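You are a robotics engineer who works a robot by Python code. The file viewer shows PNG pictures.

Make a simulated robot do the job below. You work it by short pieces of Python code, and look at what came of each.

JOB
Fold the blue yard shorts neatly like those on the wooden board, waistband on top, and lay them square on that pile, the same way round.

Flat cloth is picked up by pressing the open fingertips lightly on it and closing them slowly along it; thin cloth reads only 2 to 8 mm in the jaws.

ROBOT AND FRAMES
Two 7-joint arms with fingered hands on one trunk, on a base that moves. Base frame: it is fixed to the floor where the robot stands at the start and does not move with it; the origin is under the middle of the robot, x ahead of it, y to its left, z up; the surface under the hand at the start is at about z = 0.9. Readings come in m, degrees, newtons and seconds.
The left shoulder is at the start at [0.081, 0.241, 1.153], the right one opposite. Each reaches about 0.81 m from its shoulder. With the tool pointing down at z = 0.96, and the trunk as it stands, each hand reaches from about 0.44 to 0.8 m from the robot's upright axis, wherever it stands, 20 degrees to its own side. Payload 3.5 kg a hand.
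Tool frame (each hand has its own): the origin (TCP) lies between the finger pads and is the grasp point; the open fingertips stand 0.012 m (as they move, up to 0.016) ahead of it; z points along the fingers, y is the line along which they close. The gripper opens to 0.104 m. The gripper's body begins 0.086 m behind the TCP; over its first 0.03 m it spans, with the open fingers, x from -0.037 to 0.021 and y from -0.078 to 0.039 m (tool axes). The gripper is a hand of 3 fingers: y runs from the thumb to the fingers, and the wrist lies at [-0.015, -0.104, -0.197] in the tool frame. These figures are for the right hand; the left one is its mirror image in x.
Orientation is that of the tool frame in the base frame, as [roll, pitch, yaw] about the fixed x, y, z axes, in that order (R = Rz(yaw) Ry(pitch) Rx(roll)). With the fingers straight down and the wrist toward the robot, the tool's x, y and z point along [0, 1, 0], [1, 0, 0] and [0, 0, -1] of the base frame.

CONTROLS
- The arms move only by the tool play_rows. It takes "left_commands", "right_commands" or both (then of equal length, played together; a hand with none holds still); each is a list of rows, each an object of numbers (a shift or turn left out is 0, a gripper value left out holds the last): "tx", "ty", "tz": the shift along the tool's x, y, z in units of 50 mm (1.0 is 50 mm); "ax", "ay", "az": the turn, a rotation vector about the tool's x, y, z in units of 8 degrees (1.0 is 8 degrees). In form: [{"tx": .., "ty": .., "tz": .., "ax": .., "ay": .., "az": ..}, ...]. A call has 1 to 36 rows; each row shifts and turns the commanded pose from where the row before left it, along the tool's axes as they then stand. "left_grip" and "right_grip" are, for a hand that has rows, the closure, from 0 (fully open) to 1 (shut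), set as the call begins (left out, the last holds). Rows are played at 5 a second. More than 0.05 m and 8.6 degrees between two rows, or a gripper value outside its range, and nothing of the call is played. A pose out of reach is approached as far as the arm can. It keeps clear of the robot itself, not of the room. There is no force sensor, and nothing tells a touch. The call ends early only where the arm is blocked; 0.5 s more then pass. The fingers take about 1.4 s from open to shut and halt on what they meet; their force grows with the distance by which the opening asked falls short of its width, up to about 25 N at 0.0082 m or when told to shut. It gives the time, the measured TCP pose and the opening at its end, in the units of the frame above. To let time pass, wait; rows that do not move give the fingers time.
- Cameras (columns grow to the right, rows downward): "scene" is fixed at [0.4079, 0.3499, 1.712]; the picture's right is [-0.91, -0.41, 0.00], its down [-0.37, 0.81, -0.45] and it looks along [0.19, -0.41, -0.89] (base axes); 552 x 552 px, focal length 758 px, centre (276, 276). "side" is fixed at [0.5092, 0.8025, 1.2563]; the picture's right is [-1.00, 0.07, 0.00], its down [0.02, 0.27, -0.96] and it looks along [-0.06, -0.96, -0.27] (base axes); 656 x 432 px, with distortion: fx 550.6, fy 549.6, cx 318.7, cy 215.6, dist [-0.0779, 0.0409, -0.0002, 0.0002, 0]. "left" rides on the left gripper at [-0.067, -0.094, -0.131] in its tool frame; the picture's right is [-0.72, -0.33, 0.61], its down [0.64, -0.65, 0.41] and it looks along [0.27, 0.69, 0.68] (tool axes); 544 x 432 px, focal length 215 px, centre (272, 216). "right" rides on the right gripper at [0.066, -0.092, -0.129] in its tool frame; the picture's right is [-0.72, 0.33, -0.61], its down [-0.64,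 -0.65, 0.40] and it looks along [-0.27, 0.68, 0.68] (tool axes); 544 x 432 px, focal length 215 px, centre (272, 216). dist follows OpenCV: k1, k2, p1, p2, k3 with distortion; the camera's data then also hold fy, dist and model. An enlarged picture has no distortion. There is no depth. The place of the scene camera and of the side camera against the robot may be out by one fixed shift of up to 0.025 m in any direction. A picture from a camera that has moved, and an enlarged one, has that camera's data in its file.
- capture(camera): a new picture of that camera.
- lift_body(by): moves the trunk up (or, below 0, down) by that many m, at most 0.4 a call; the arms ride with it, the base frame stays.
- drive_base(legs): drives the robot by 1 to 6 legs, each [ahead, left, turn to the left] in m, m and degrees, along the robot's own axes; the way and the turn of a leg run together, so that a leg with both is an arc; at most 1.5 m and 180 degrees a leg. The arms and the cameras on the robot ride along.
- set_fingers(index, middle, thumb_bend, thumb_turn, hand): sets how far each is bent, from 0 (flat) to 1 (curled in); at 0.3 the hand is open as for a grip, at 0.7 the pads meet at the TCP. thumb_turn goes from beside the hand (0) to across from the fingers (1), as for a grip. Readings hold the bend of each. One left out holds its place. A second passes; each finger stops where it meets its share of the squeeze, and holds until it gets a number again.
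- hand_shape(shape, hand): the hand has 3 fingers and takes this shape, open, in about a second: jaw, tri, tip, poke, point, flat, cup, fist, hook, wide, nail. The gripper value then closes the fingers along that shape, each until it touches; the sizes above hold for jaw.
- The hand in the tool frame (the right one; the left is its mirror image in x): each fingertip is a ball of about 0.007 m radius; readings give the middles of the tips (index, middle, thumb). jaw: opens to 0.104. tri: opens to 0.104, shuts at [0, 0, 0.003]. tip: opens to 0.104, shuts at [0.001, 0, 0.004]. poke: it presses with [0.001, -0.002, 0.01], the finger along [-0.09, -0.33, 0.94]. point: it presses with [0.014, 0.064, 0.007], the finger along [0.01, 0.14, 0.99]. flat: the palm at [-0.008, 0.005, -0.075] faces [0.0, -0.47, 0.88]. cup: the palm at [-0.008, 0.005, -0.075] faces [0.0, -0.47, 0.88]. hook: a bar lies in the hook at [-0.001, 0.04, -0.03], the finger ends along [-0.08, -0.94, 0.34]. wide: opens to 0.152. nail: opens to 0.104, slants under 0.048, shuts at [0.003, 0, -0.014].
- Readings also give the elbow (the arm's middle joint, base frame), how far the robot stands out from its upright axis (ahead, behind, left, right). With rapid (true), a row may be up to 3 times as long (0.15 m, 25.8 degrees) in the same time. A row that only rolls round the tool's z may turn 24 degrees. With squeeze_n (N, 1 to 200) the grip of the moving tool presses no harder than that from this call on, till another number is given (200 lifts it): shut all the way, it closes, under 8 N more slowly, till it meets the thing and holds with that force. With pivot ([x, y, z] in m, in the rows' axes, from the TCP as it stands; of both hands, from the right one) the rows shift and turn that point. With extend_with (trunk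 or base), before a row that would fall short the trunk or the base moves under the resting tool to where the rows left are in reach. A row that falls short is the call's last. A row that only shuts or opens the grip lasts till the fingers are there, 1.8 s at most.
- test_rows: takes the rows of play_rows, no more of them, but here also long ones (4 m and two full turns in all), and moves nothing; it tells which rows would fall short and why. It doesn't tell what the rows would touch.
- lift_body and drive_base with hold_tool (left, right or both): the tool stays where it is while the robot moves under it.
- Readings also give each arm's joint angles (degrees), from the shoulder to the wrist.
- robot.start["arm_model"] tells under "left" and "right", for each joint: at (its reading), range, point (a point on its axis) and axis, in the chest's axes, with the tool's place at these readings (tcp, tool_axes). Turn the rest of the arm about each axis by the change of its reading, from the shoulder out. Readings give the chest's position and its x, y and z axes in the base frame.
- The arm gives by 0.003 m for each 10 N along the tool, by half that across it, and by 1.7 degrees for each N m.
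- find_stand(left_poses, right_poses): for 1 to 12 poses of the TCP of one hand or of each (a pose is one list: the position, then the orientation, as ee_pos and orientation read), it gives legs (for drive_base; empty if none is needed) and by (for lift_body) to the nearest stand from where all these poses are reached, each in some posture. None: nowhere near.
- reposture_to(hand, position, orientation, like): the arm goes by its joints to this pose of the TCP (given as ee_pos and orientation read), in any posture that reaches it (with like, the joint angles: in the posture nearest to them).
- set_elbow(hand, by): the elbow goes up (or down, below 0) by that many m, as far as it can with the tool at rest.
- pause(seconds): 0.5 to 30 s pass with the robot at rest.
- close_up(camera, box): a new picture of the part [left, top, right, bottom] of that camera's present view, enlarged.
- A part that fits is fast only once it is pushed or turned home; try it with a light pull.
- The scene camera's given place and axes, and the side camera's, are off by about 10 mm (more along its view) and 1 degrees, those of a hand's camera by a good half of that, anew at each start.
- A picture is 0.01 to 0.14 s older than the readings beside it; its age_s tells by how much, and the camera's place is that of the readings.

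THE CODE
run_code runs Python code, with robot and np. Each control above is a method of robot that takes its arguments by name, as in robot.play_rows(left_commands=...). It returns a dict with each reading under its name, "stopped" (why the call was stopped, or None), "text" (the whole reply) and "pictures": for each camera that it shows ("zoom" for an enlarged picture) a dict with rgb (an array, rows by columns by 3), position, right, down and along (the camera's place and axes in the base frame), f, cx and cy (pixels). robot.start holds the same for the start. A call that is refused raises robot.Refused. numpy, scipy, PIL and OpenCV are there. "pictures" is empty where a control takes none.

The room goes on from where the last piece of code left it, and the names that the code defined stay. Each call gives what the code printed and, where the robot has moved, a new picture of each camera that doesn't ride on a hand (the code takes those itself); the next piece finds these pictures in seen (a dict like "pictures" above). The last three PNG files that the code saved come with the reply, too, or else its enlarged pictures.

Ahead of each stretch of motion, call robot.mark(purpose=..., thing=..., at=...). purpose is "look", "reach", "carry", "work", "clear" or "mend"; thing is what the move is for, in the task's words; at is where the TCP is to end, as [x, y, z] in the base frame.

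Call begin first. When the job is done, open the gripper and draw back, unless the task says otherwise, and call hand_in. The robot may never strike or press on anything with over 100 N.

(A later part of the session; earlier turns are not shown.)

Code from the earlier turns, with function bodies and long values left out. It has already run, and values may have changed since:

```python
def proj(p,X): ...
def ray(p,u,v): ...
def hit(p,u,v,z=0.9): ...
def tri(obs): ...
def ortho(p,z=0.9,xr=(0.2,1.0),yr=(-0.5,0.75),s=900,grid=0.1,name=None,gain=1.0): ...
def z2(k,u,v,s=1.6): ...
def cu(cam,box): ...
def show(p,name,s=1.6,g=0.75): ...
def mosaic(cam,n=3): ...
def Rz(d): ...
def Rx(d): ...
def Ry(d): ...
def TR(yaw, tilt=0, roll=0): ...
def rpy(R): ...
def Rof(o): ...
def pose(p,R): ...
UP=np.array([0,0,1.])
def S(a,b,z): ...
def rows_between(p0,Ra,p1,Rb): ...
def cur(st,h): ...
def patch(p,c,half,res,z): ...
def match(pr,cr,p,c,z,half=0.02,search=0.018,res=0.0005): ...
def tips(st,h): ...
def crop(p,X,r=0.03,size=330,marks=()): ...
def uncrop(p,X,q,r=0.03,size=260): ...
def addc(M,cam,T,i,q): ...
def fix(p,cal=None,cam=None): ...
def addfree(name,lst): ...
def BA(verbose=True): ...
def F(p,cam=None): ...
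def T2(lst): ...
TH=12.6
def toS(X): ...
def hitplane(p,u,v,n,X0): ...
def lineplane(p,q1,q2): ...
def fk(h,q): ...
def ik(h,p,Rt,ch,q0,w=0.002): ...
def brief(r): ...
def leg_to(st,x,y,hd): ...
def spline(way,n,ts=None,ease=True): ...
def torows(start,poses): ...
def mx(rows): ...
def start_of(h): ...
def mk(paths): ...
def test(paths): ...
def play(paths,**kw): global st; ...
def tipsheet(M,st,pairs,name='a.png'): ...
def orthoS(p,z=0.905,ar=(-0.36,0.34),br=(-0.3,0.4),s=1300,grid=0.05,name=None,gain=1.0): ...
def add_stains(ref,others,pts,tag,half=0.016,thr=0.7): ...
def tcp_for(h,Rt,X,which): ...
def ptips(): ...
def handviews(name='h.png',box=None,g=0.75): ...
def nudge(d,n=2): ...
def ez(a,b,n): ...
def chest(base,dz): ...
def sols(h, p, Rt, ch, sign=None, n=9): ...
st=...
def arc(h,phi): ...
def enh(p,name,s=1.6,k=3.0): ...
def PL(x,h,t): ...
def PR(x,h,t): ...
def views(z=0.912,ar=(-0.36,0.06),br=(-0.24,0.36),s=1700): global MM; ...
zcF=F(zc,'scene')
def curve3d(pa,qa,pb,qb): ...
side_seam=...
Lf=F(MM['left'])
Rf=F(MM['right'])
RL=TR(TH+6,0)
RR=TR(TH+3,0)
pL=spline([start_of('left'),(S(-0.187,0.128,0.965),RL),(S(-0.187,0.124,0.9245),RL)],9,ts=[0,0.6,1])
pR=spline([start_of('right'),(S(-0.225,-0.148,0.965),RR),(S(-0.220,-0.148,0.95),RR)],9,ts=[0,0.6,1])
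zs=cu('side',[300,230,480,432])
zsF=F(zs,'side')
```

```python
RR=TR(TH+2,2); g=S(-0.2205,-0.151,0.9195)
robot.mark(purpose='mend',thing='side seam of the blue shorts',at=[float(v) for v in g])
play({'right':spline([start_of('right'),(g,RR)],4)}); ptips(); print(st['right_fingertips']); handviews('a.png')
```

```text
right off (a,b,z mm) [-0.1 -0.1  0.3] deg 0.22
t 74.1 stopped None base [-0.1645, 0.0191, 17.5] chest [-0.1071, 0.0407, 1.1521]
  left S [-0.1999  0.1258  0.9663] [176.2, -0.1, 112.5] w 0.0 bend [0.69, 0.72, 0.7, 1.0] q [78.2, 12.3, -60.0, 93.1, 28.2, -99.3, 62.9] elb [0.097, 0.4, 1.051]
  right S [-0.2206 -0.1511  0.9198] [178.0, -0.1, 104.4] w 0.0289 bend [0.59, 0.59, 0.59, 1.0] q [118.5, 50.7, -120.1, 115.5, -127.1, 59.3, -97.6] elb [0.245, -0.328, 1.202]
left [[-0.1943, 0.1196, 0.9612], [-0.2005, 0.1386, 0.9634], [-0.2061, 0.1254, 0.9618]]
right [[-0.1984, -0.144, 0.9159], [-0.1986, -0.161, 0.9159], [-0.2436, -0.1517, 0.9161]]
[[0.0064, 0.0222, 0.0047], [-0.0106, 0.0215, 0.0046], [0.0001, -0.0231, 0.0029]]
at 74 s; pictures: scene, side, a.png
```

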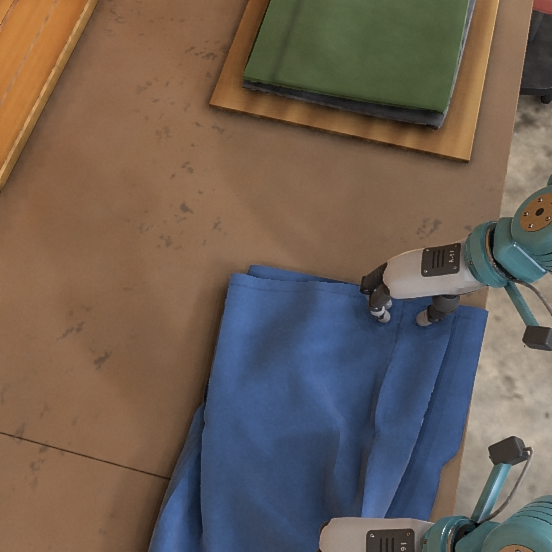

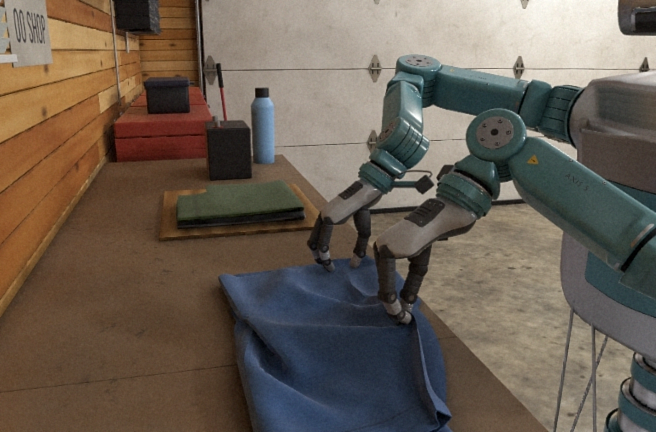

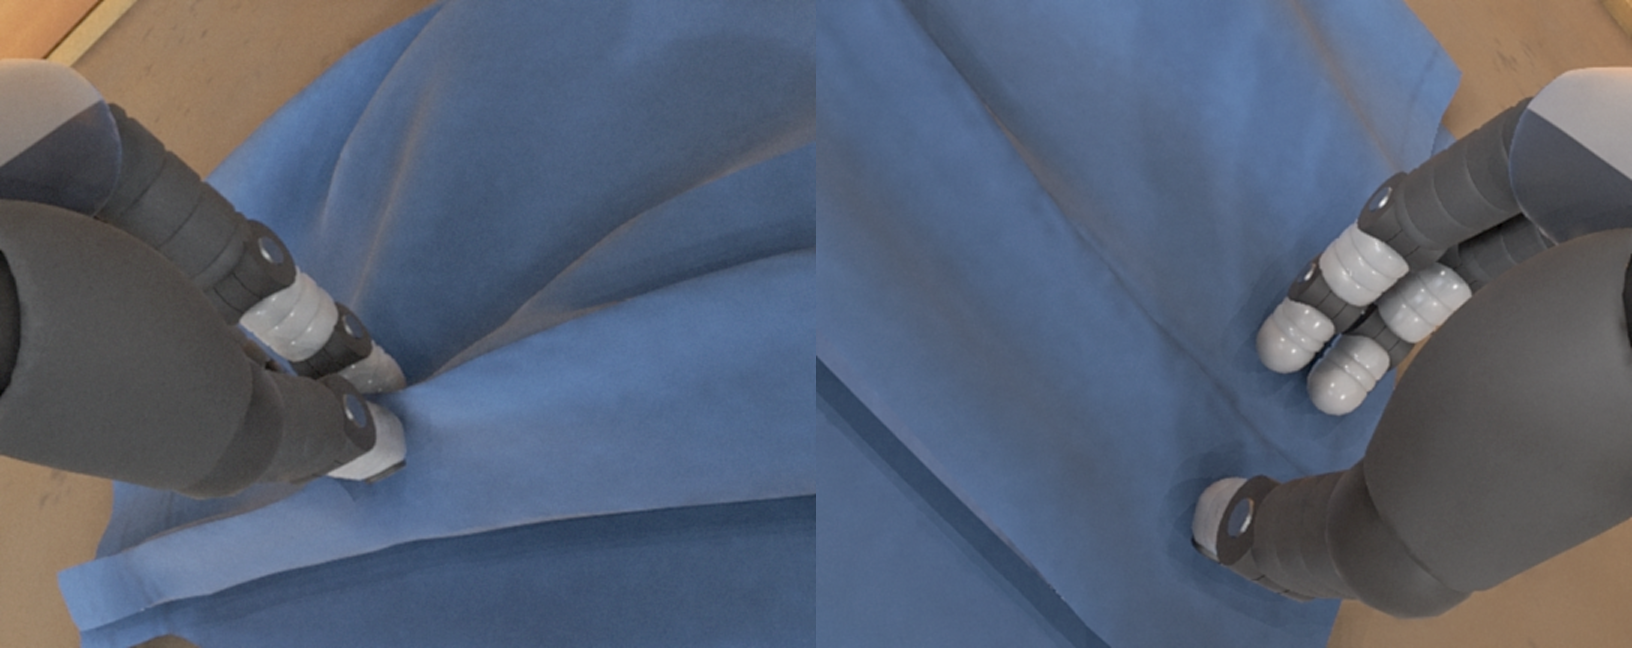

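```python
g2=g-0.001*UP
play({'right':[(g2,RR)]*5},right_grip=1.0); ptips(); print(st['right_fingertips']); handviews()
show(cu('side',[290,235,400,308]),'b.png',s=1.6,g=0.55); show(cu('scene',[350,265,500,415]),'a.png',g=0.6)
```

```text
right off (a,b,z mm) [0.9 0.1 0.4] deg 0.14
t 75.6 stopped None base [-0.1645, 0.0191, 17.5] chest [-0.1071, 0.0408, 1.1521]
  left S [-0.1998  0.1259  0.9663] [176.2, -0.1, 112.5] w 0.0 bend [0.69, 0.72, 0.7, 1.0] q [78.2, 12.3, -60.0, 93.1, 28.2, -99.3, 62.9] elb [0.097, 0.4, 1.05]
  right S [-0.2196 -0.1509  0.9189] [178.0, -0.1, 104.5] w 0.0 bend [0.68, 0.71, 0.7, 1.0] q [118.4, 50.6, -120.1, 115.3, -127.2, 59.2, -97.6] elb [0.246, -0.327, 1.201]
left [[-0.1942, 0.1197, 0.9612], [-0.2005, 0.1387, 0.9634], [-0.2061, 0.1255, 0.9618]]
right [[-0.2153, -0.1454, 0.914], [-0.2166, -0.1621, 0.9154], [-0.2261, -0.1513, 0.9152]]
[[0.0054, 0.0043, 0.0051], [-0.0113, 0.0025, 0.0036], [-0.0002, -0.0066, 0.0035]]
at 76 s; pictures: scene, side, h.png, b.png, a.png
```

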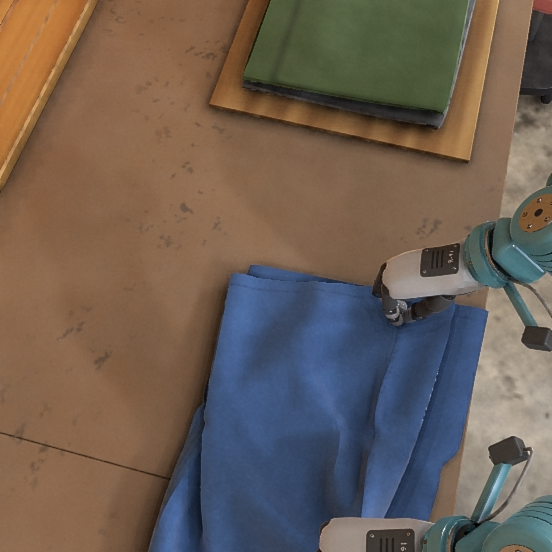

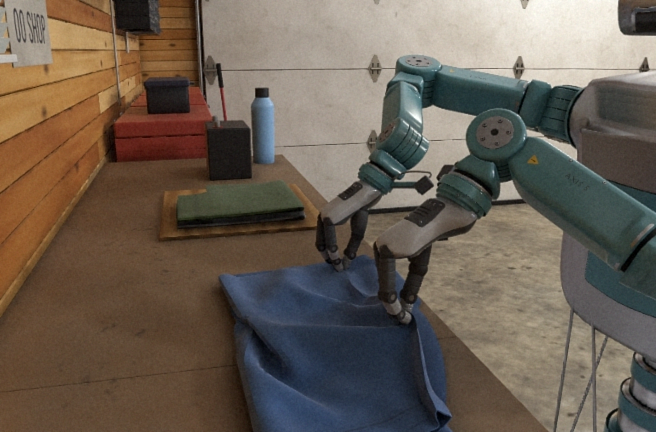

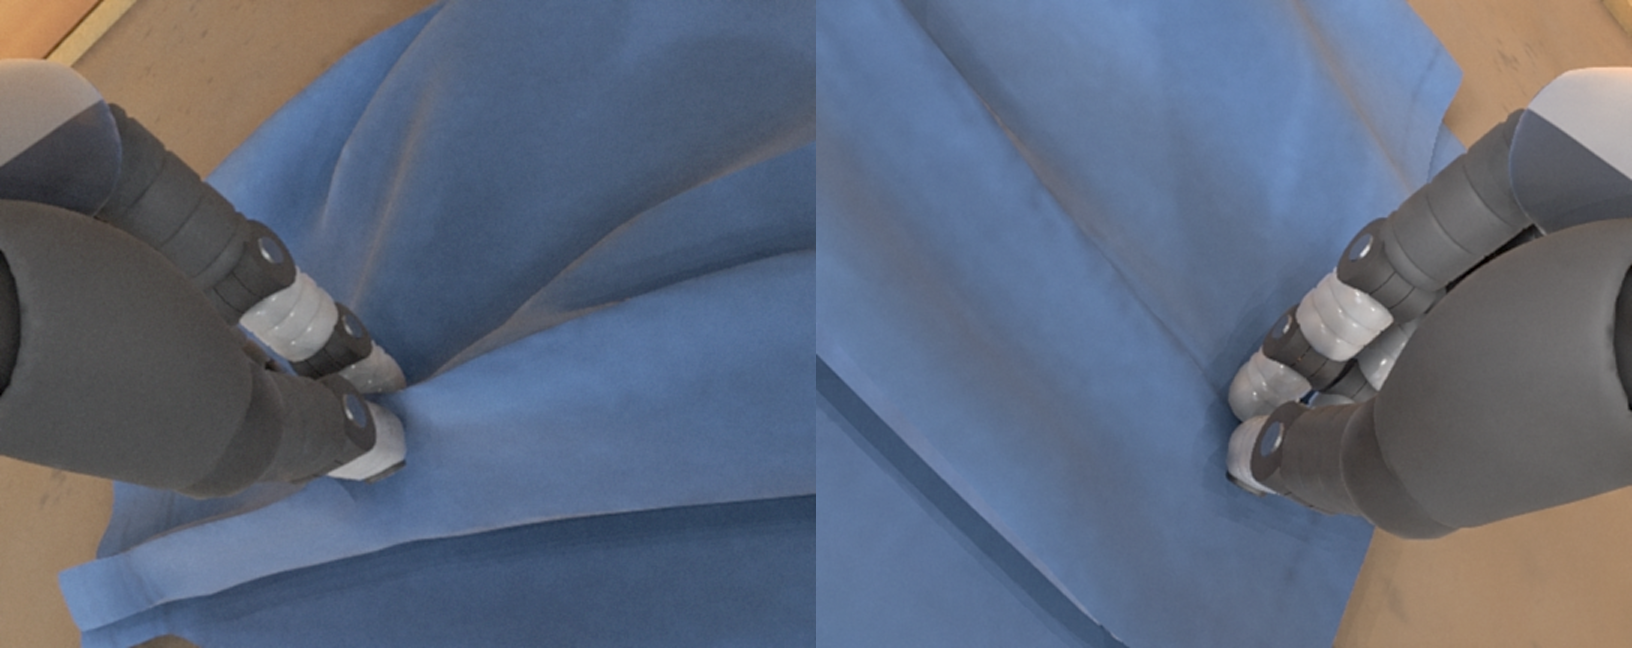

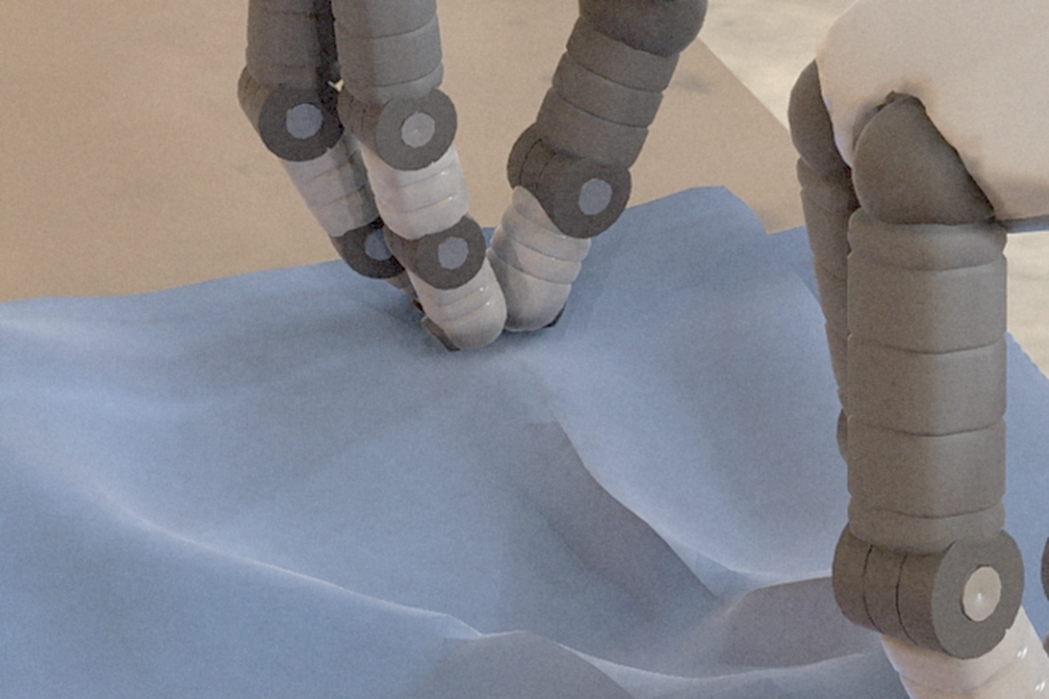

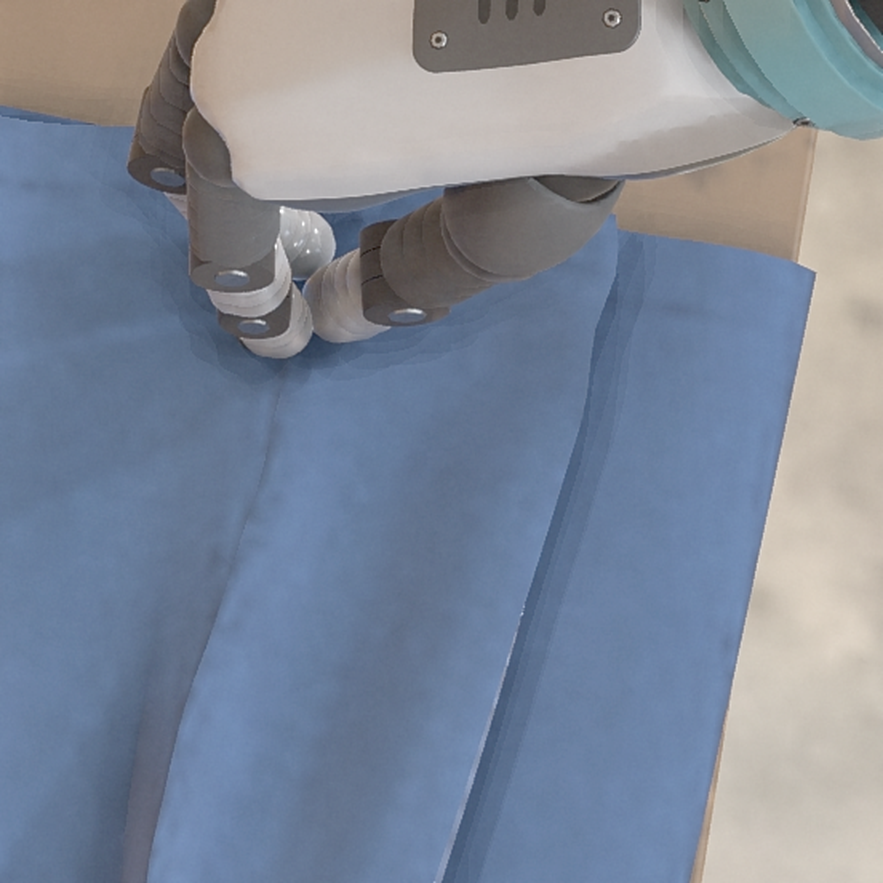

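```python
g3=g-0.0038*UP
play({'right':[(g+0.002*UP,RR),(g+0.003*UP,RR),(g+0.002*UP,RR),(g-0.001*UP,RR),(g3,RR)]},right_grip=0.70); ptips(); print(st['right_fingertips'])
```

```text
right off (a,b,z mm) [ 0.7 -0.2  1. ] deg 0.22
t 77.1 stopped None base [-0.1645, 0.0191, 17.5] chest [-0.1073, 0.0407, 1.1521]
  left S [-0.1999  0.1259  0.9663] [176.2, -0.1, 112.5] w 0.0 bend [0.69, 0.72, 0.7, 1.0] q [78.2, 12.3, -60.0, 93.1, 28.2, -99.3, 62.9] elb [0.097, 0.4, 1.051]
  right S [-0.2198 -0.1512  0.9167] [178.0, -0.1, 104.4] w 0.0308 bend [0.58, 0.58, 0.58, 1.0] q [118.0, 50.6, -120.0, 115.2, -127.6, 59.1, -97.5] elb [0.246, -0.327, 1.2]
left [[-0.1943, 0.1197, 0.9612], [-0.2006, 0.1387, 0.9634], [-0.2062, 0.1255, 0.9618]]
right [[-0.1973, -0.1445, 0.9129], [-0.1973, -0.1618, 0.914], [-0.2427, -0.1522, 0.9128]]
[[0.006, 0.0225, 0.0046], [-0.0113, 0.022, 0.0035], [-0.0003, -0.0231, 0.0031]]
at 77 s; pictures: scene, side
```

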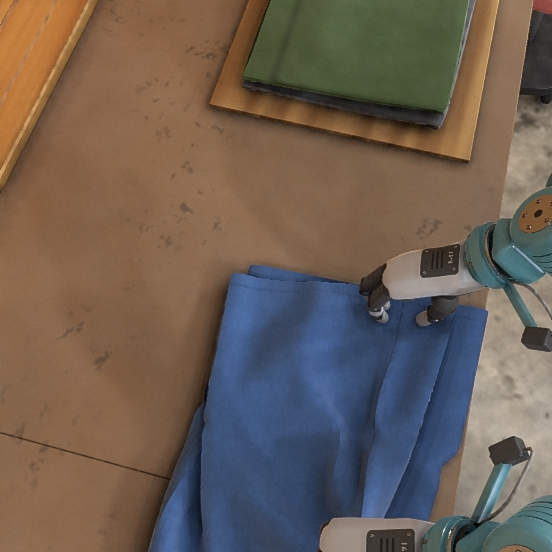

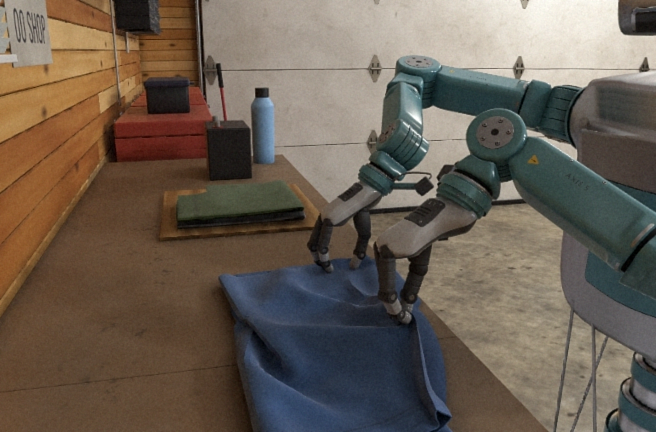

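```python
g4=g3-0.0007*UP
play({'right':[(g4,RR)]*5},right_grip=1.0); ptips(); print(st['right_fingertips']); handviews()
show(cu('side',[290,235,400,308]),'b.png',s=1.6,g=0.55); show(cu('scene',[350,265,500,415]),'a.png',g=0.6)
```

```text
right off (a,b,z mm) [0.5 0.1 2.2] deg 0.14
t 78.6 stopped None base [-0.1645, 0.0191, 17.5] chest [-0.1074, 0.0408, 1.1521]
  left S [-0.2     0.1261  0.9664] [176.2, -0.1, 112.5] w 0.0 bend [0.69, 0.72, 0.7, 1.0] q [78.2, 12.3, -60.0, 93.1, 28.2, -99.3, 62.9] elb [0.097, 0.4, 1.05]
  right S [-0.22   -0.1509  0.9172] [178.0, -0.1, 104.5] w 0.0 bend [0.7, 0.71, 0.7, 1.0] q [118.0, 50.7, -120.0, 115.3, -127.5, 59.1, -97.5] elb [0.246, -0.327, 1.2]
left [[-0.1944, 0.1198, 0.9613], [-0.2006, 0.1389, 0.9635], [-0.2062, 0.1256, 0.9619]]
right [[-0.2161, -0.1451, 0.9134], [-0.2171, -0.1619, 0.9131], [-0.231, -0.1515, 0.9131]]
[[0.0057, 0.004, 0.004], [-0.0111, 0.0024, 0.0042], [-0.0002, -0.0111, 0.0037]]
at 79 s; pictures: scene, side, h.png, b.png, a.png
```

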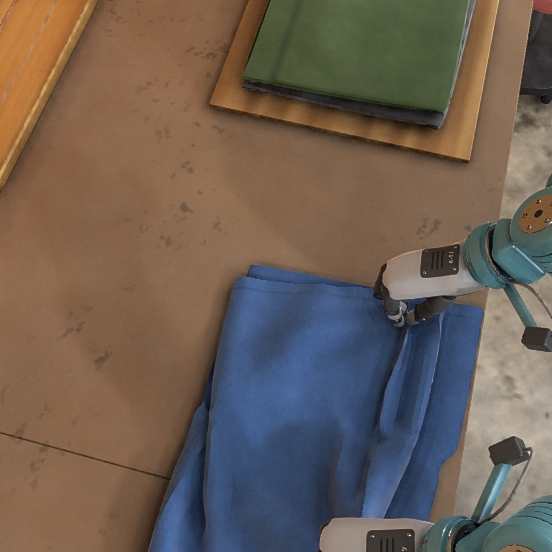

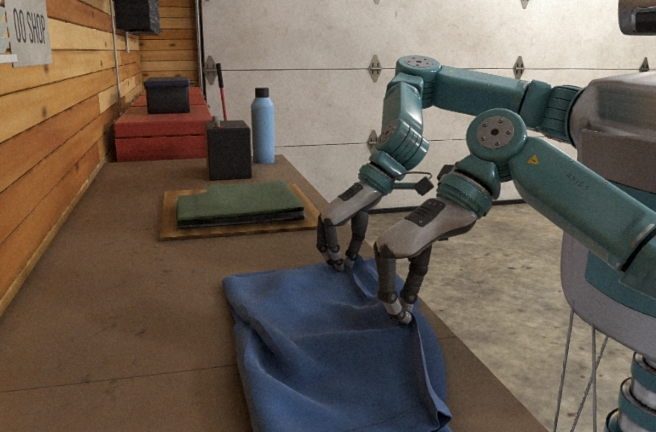

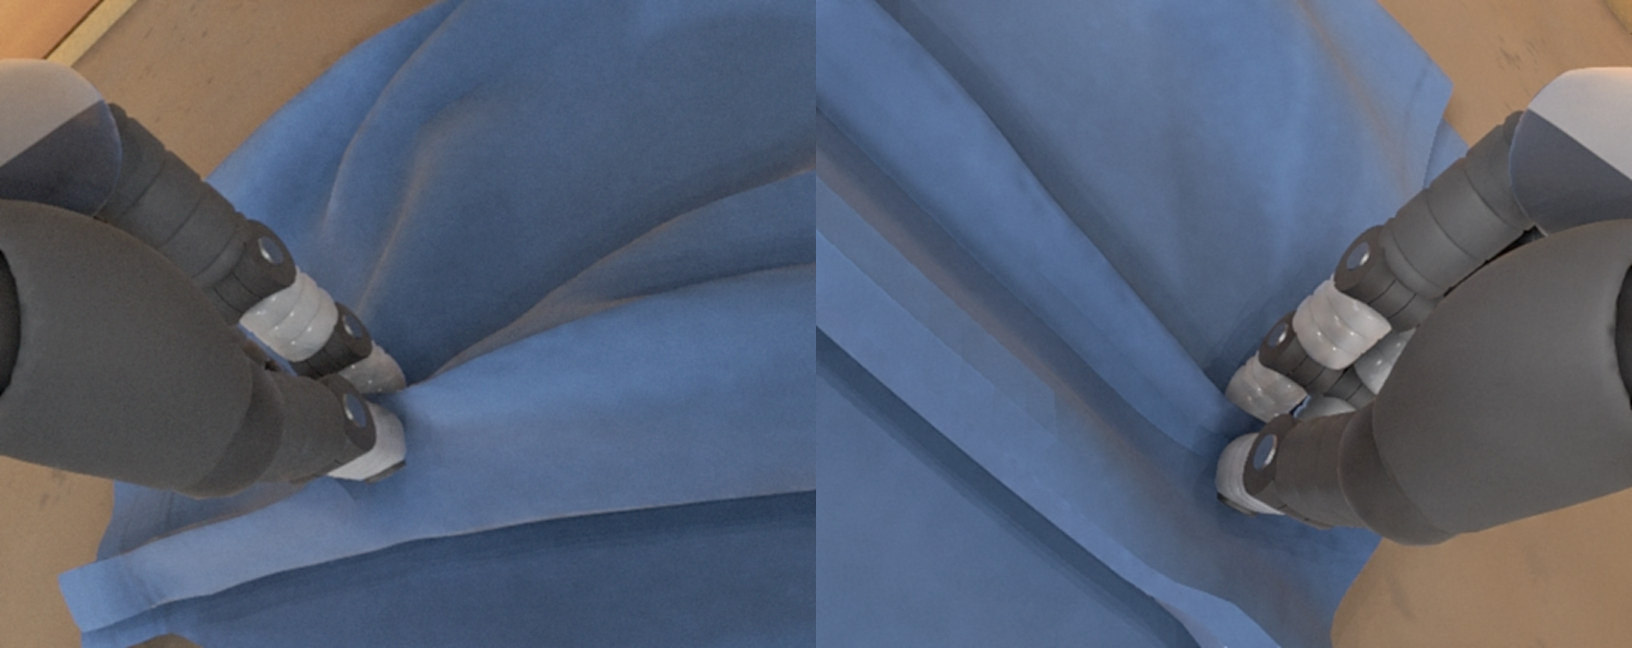

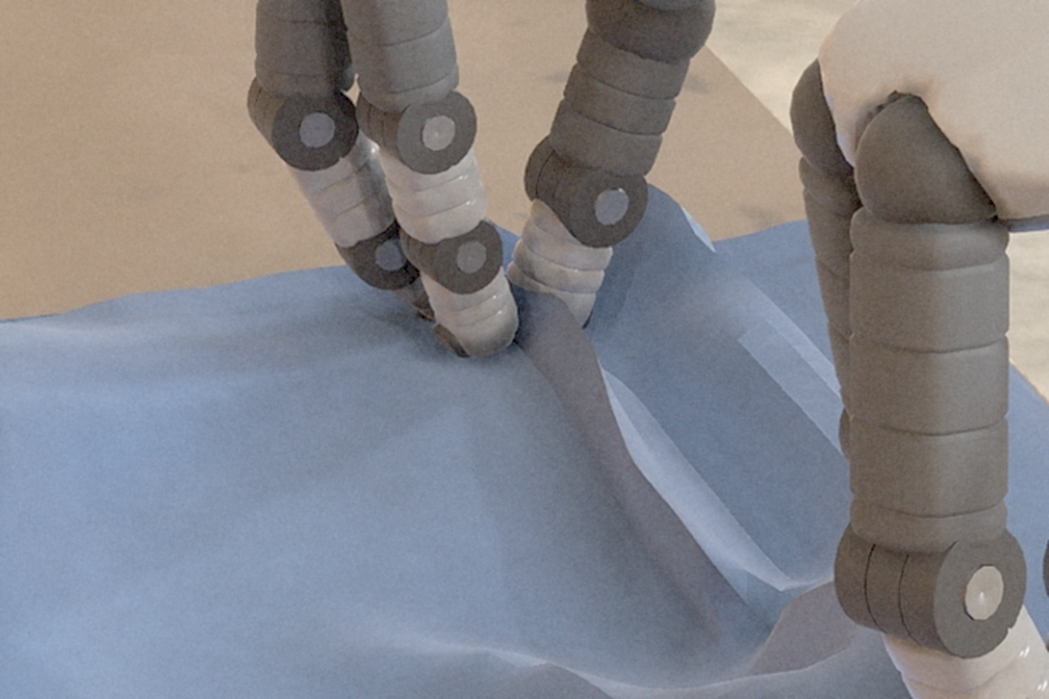

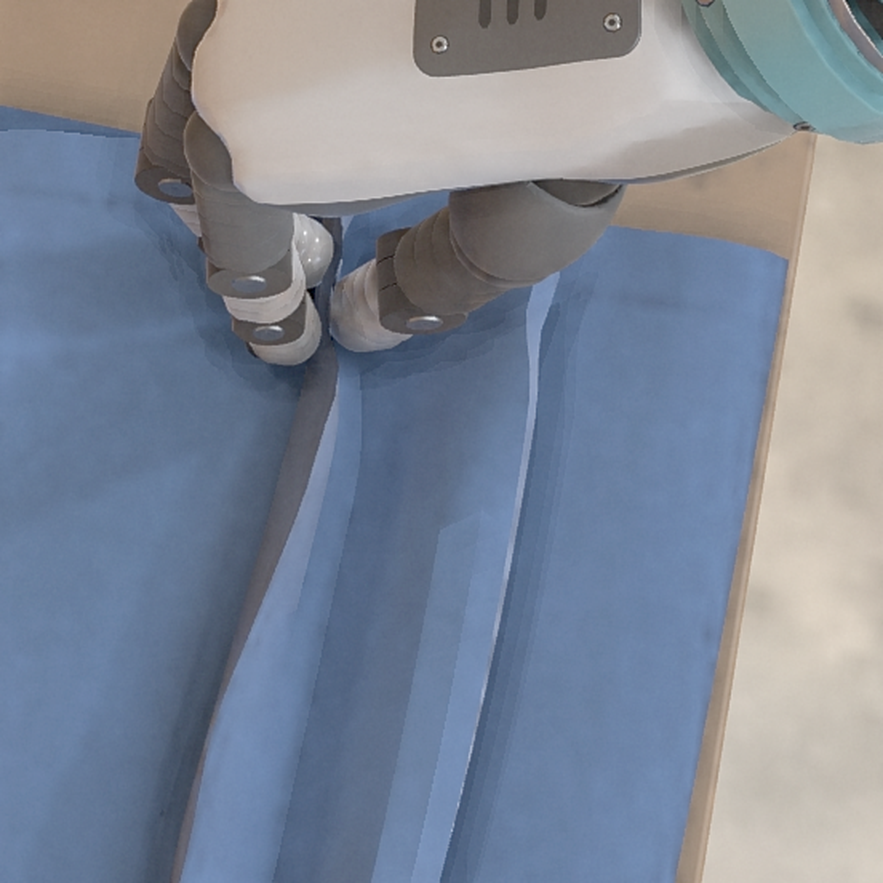

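```python
robot.mark(purpose='mend',thing='side seam of the blue shorts',at=[float(v) for v in S(-0.255,-0.153,0.962)])
play({'right':spline([start_of('right'),(S(-0.226,-0.151,0.94),TR(TH+2,4)),(S(-0.255,-0.153,0.962),TR(TH+2,8))],6)}); ptips(); handviews()
show(cu('side',[200,215,480,432]),'b.png',s=2,g=0.55)
```

```text
right off (a,b,z mm) [-0.  -0.1  0.6] deg 0.14
t 80.3 stopped None base [-0.1645, 0.0191, 17.5] chest [-0.1072, 0.0408, 1.1518]
  left S [-0.1999  0.1259  0.9669] [176.2, -0.1, 112.5] w 0.0 bend [0.69, 0.72, 0.7, 1.0] q [78.3, 12.3, -59.9, 93.2, 28.2, -99.4, 62.8] elb [0.097, 0.4, 1.051]
  right S [-0.255  -0.1531  0.9626] [172.0, 0.1, 104.5] w 0.0 bend [0.7, 0.71, 0.7, 1.0] q [124.8, 56.4, -119.9, 128.9, -132.0, 66.4, -92.0] elb [0.225, -0.355, 1.214]
left [[-0.1943, 0.1197, 0.9618], [-0.2006, 0.1387, 0.964], [-0.2062, 0.1255, 0.9624]]
right [[-0.2515, -0.1453, 0.9597], [-0.2526, -0.1663, 0.9588], [-0.2635, -0.1543, 0.9573]]
at 81 s; pictures: scene, side, h.png, b.png
```

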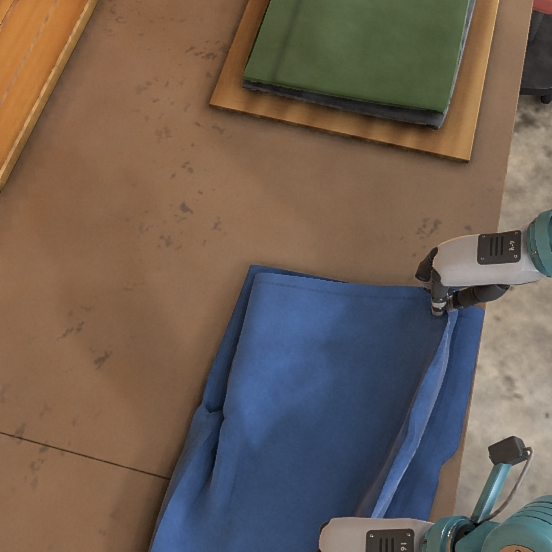

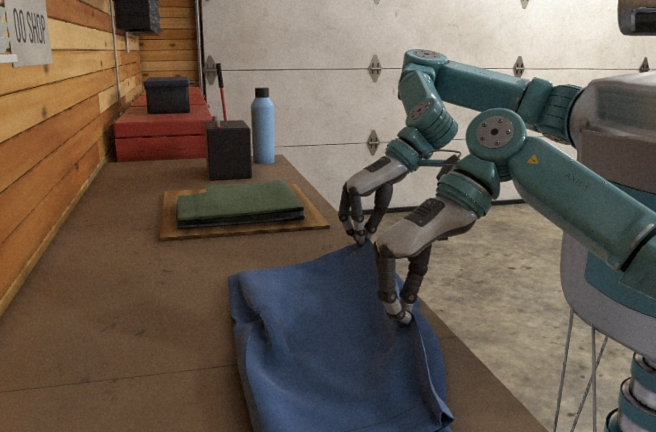

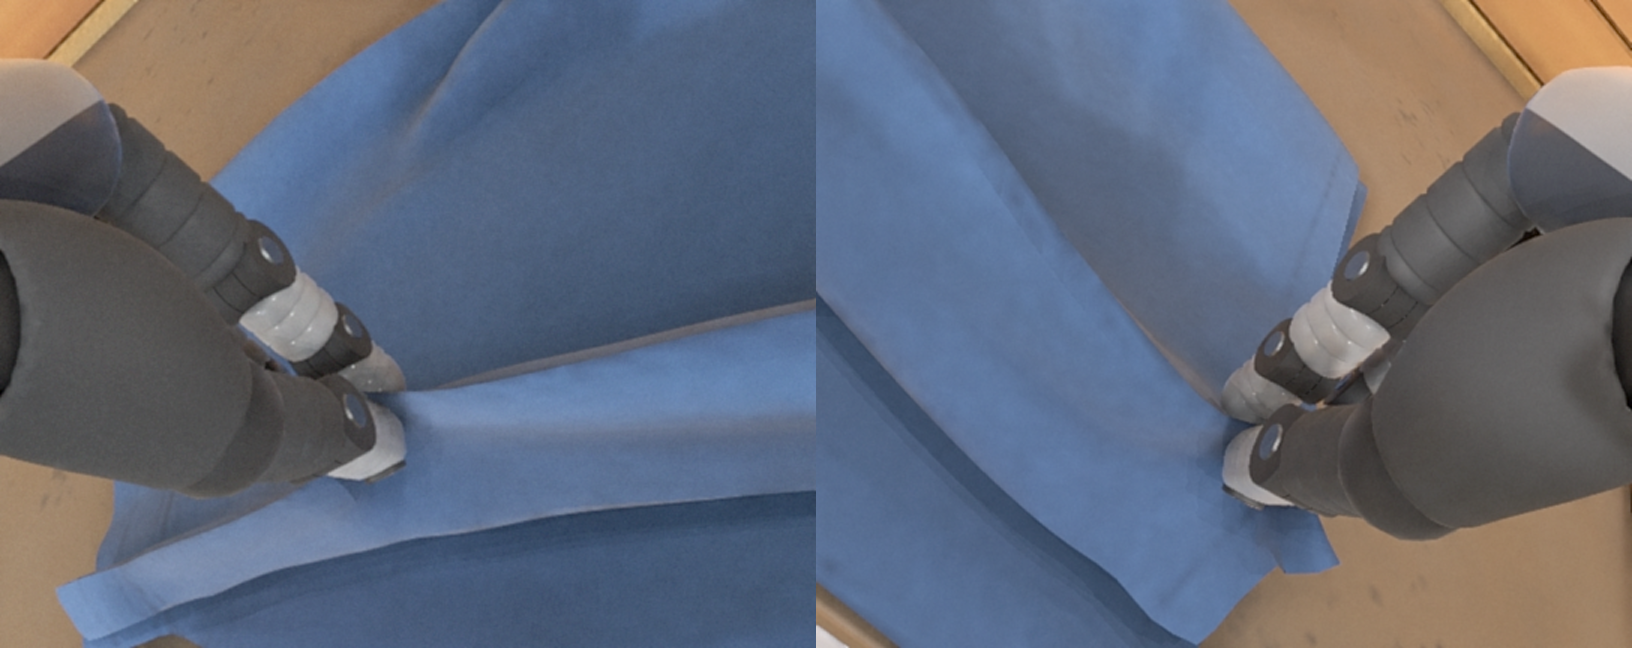

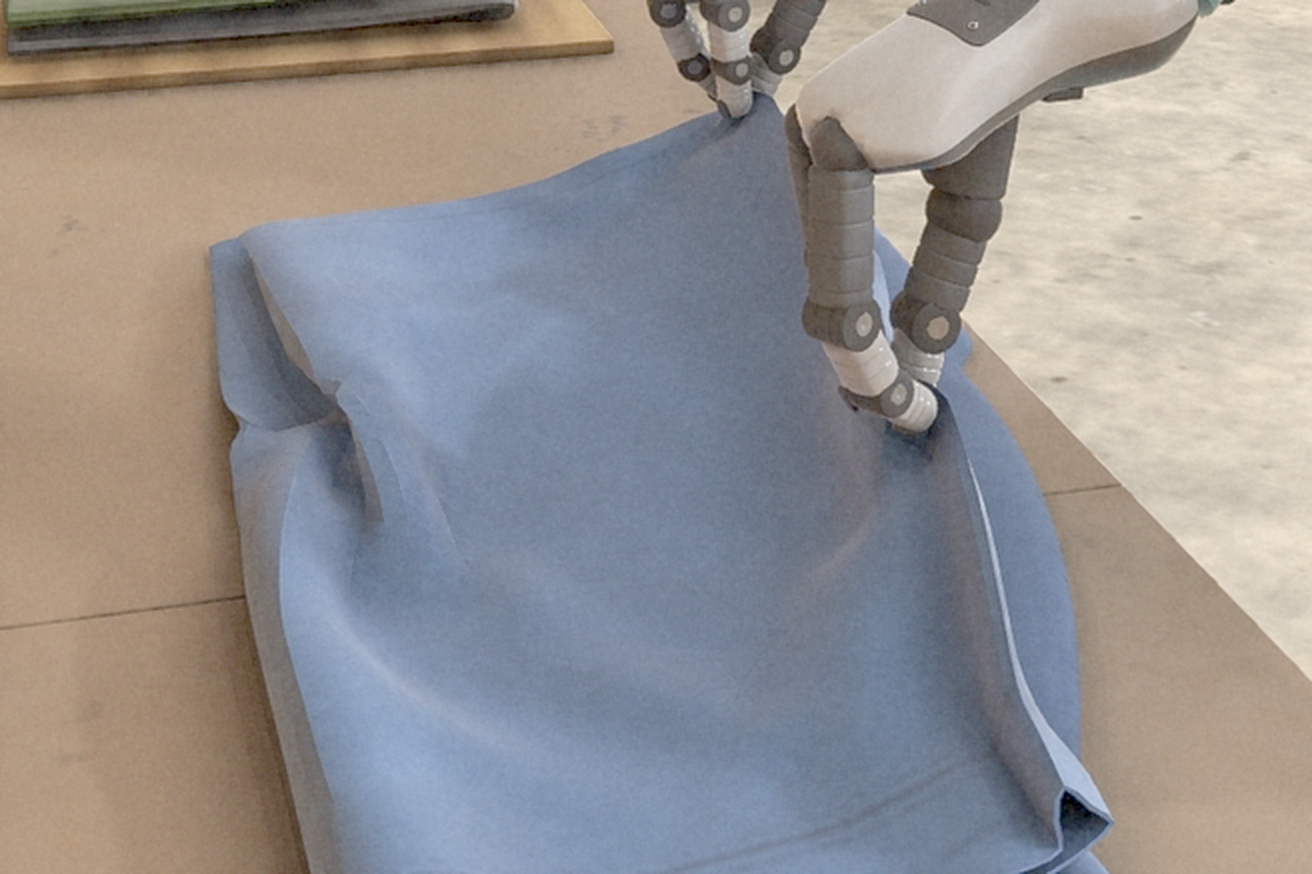

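```python
show(cu('right',[190,220,340,340]),'a.png',s=2,g=0.55); show(cu('scene',[380,260,510,390]),'b.png',g=0.55)
Ms=mosaic('scene',2); orthoS(F(Ms),z=0.912,ar=(-0.36,0.1),br=(-0.24,0.2),s=1800,grid=0.02,gain=1.3,name='c.png')
print(st['right_fingertips'])
```

```text
[[0.0076, 0.0033, 0.0034], [-0.0133, 0.0014, 0.0041], [-0.001, -0.0092, 0.0041]]
at 81 s; pictures: a.png, b.png, c.png
```

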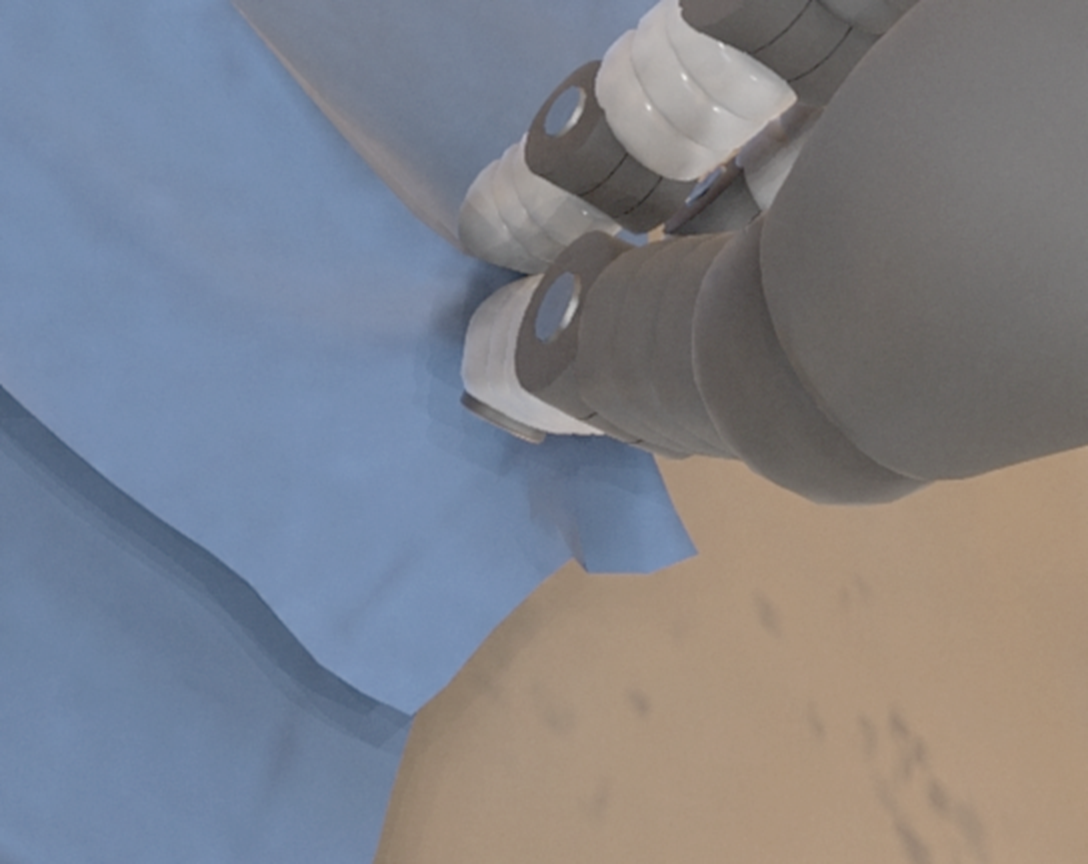

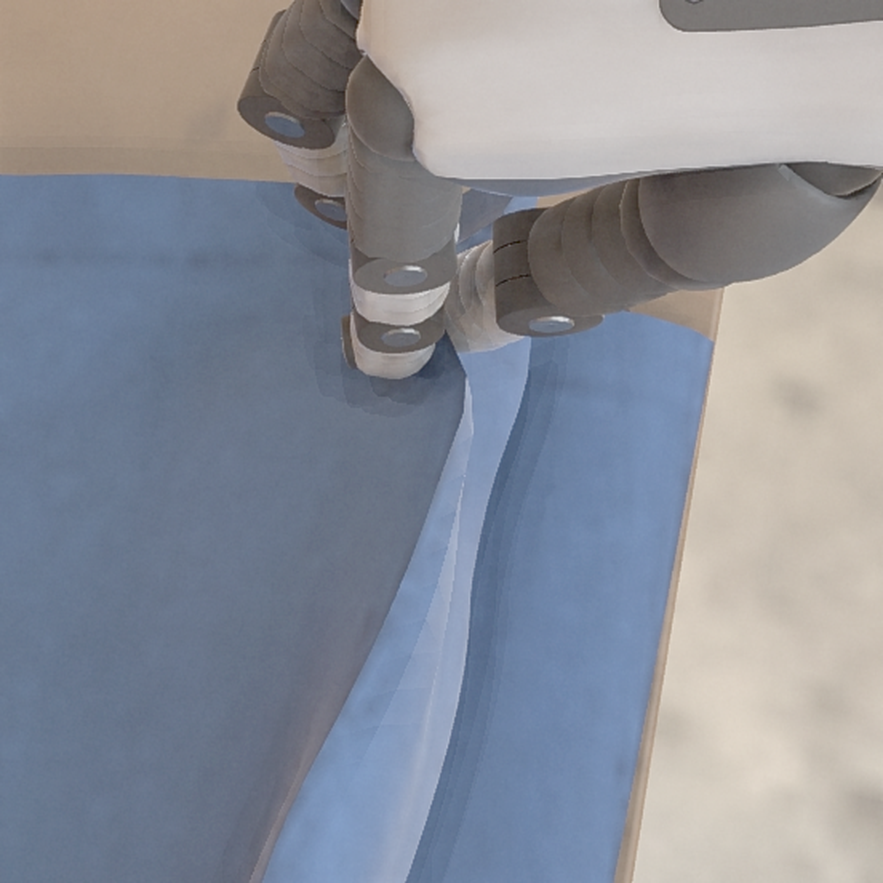

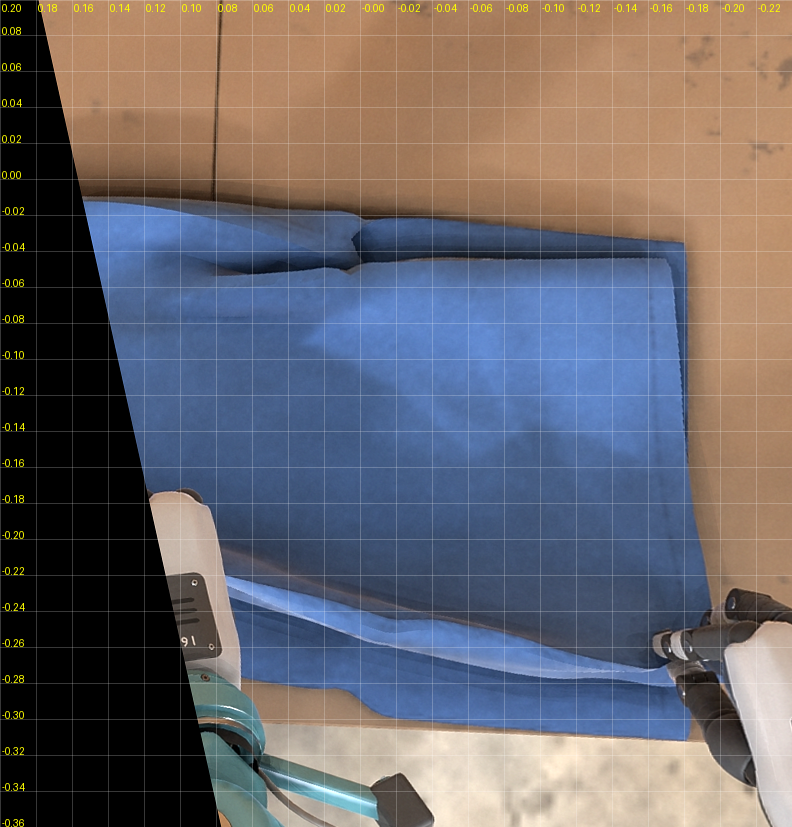

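```python
pL=spline([start_of('left'),(S(-0.226,0.125,0.948),TR(TH+12,18)),(S(-0.247,0.125,0.927),TR(TH+12,30))],7)
pR=spline([start_of('right'),(S(-0.281,-0.153,0.944),TR(TH+2,11)),(S(-0.299,-0.153,0.926),TR(TH+2,13))],7)
robot.mark(purpose='mend',thing='side seam of the blue shorts',at=[float(v) for v in pR[-1][0]])
t=robot.test_rows(**mk({'left':pL,'right':pR}))['text']; print(t)
if t.startswith('every'):
    play({'left':pL,'right':pR}); handviews()
    Ms=mosaic('scene',2); orthoS(F(Ms),z=0.912,ar=(-0.36,0.1),br=(-0.24,0.2),s=1800,grid=0.02,gain=1.3,name='b.png')
    show(cu('side',[170,220,500,432]),'a.png',s=2,g=0.55)
```

```text
every row is in reach
left fingertips at the last pose, as now bent (base frame): [[0.351, 0.229, 0.925], [0.339, 0.245, 0.925], [0.34, 0.231, 0.92]]
right fingertips at the last pose, as now bent (base frame): [[0.355, -0.043, 0.923], [0.358, -0.063, 0.923], [0.345, -0.054, 0.92]]
left off (a,b,z mm) [ 0.2  0.6 -0. ] deg 0.44
right off (a,b,z mm) [ 0.2 -0.3  0.8] deg 0.2
t 82.5 stopped None base [-0.1645, 0.0191, 17.5] chest [-0.107, 0.0408, 1.1514]
  left S [-0.2468  0.1256  0.927 ] [150.3, 0.3, 114.5] w 0.0 bend [0.7, 0.72, 0.7, 1.0] q [68.4, 19.3, -78.2, 115.7, -5.4, -101.1, 81.2] elb [0.058, 0.423, 0.999]
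  right S [-0.2988 -0.1533  0.9268] [167.0, 0.0, 104.4] w 0.0 bend [0.7, 0.71, 0.7, 1.0] q [117.6, 59.7, -122.9, 140.9, -150.8, 73.6, -80.1] elb [0.222, -0.367, 1.185]
at 82 s; pictures: scene, side, h.png, b.png, a.png
```

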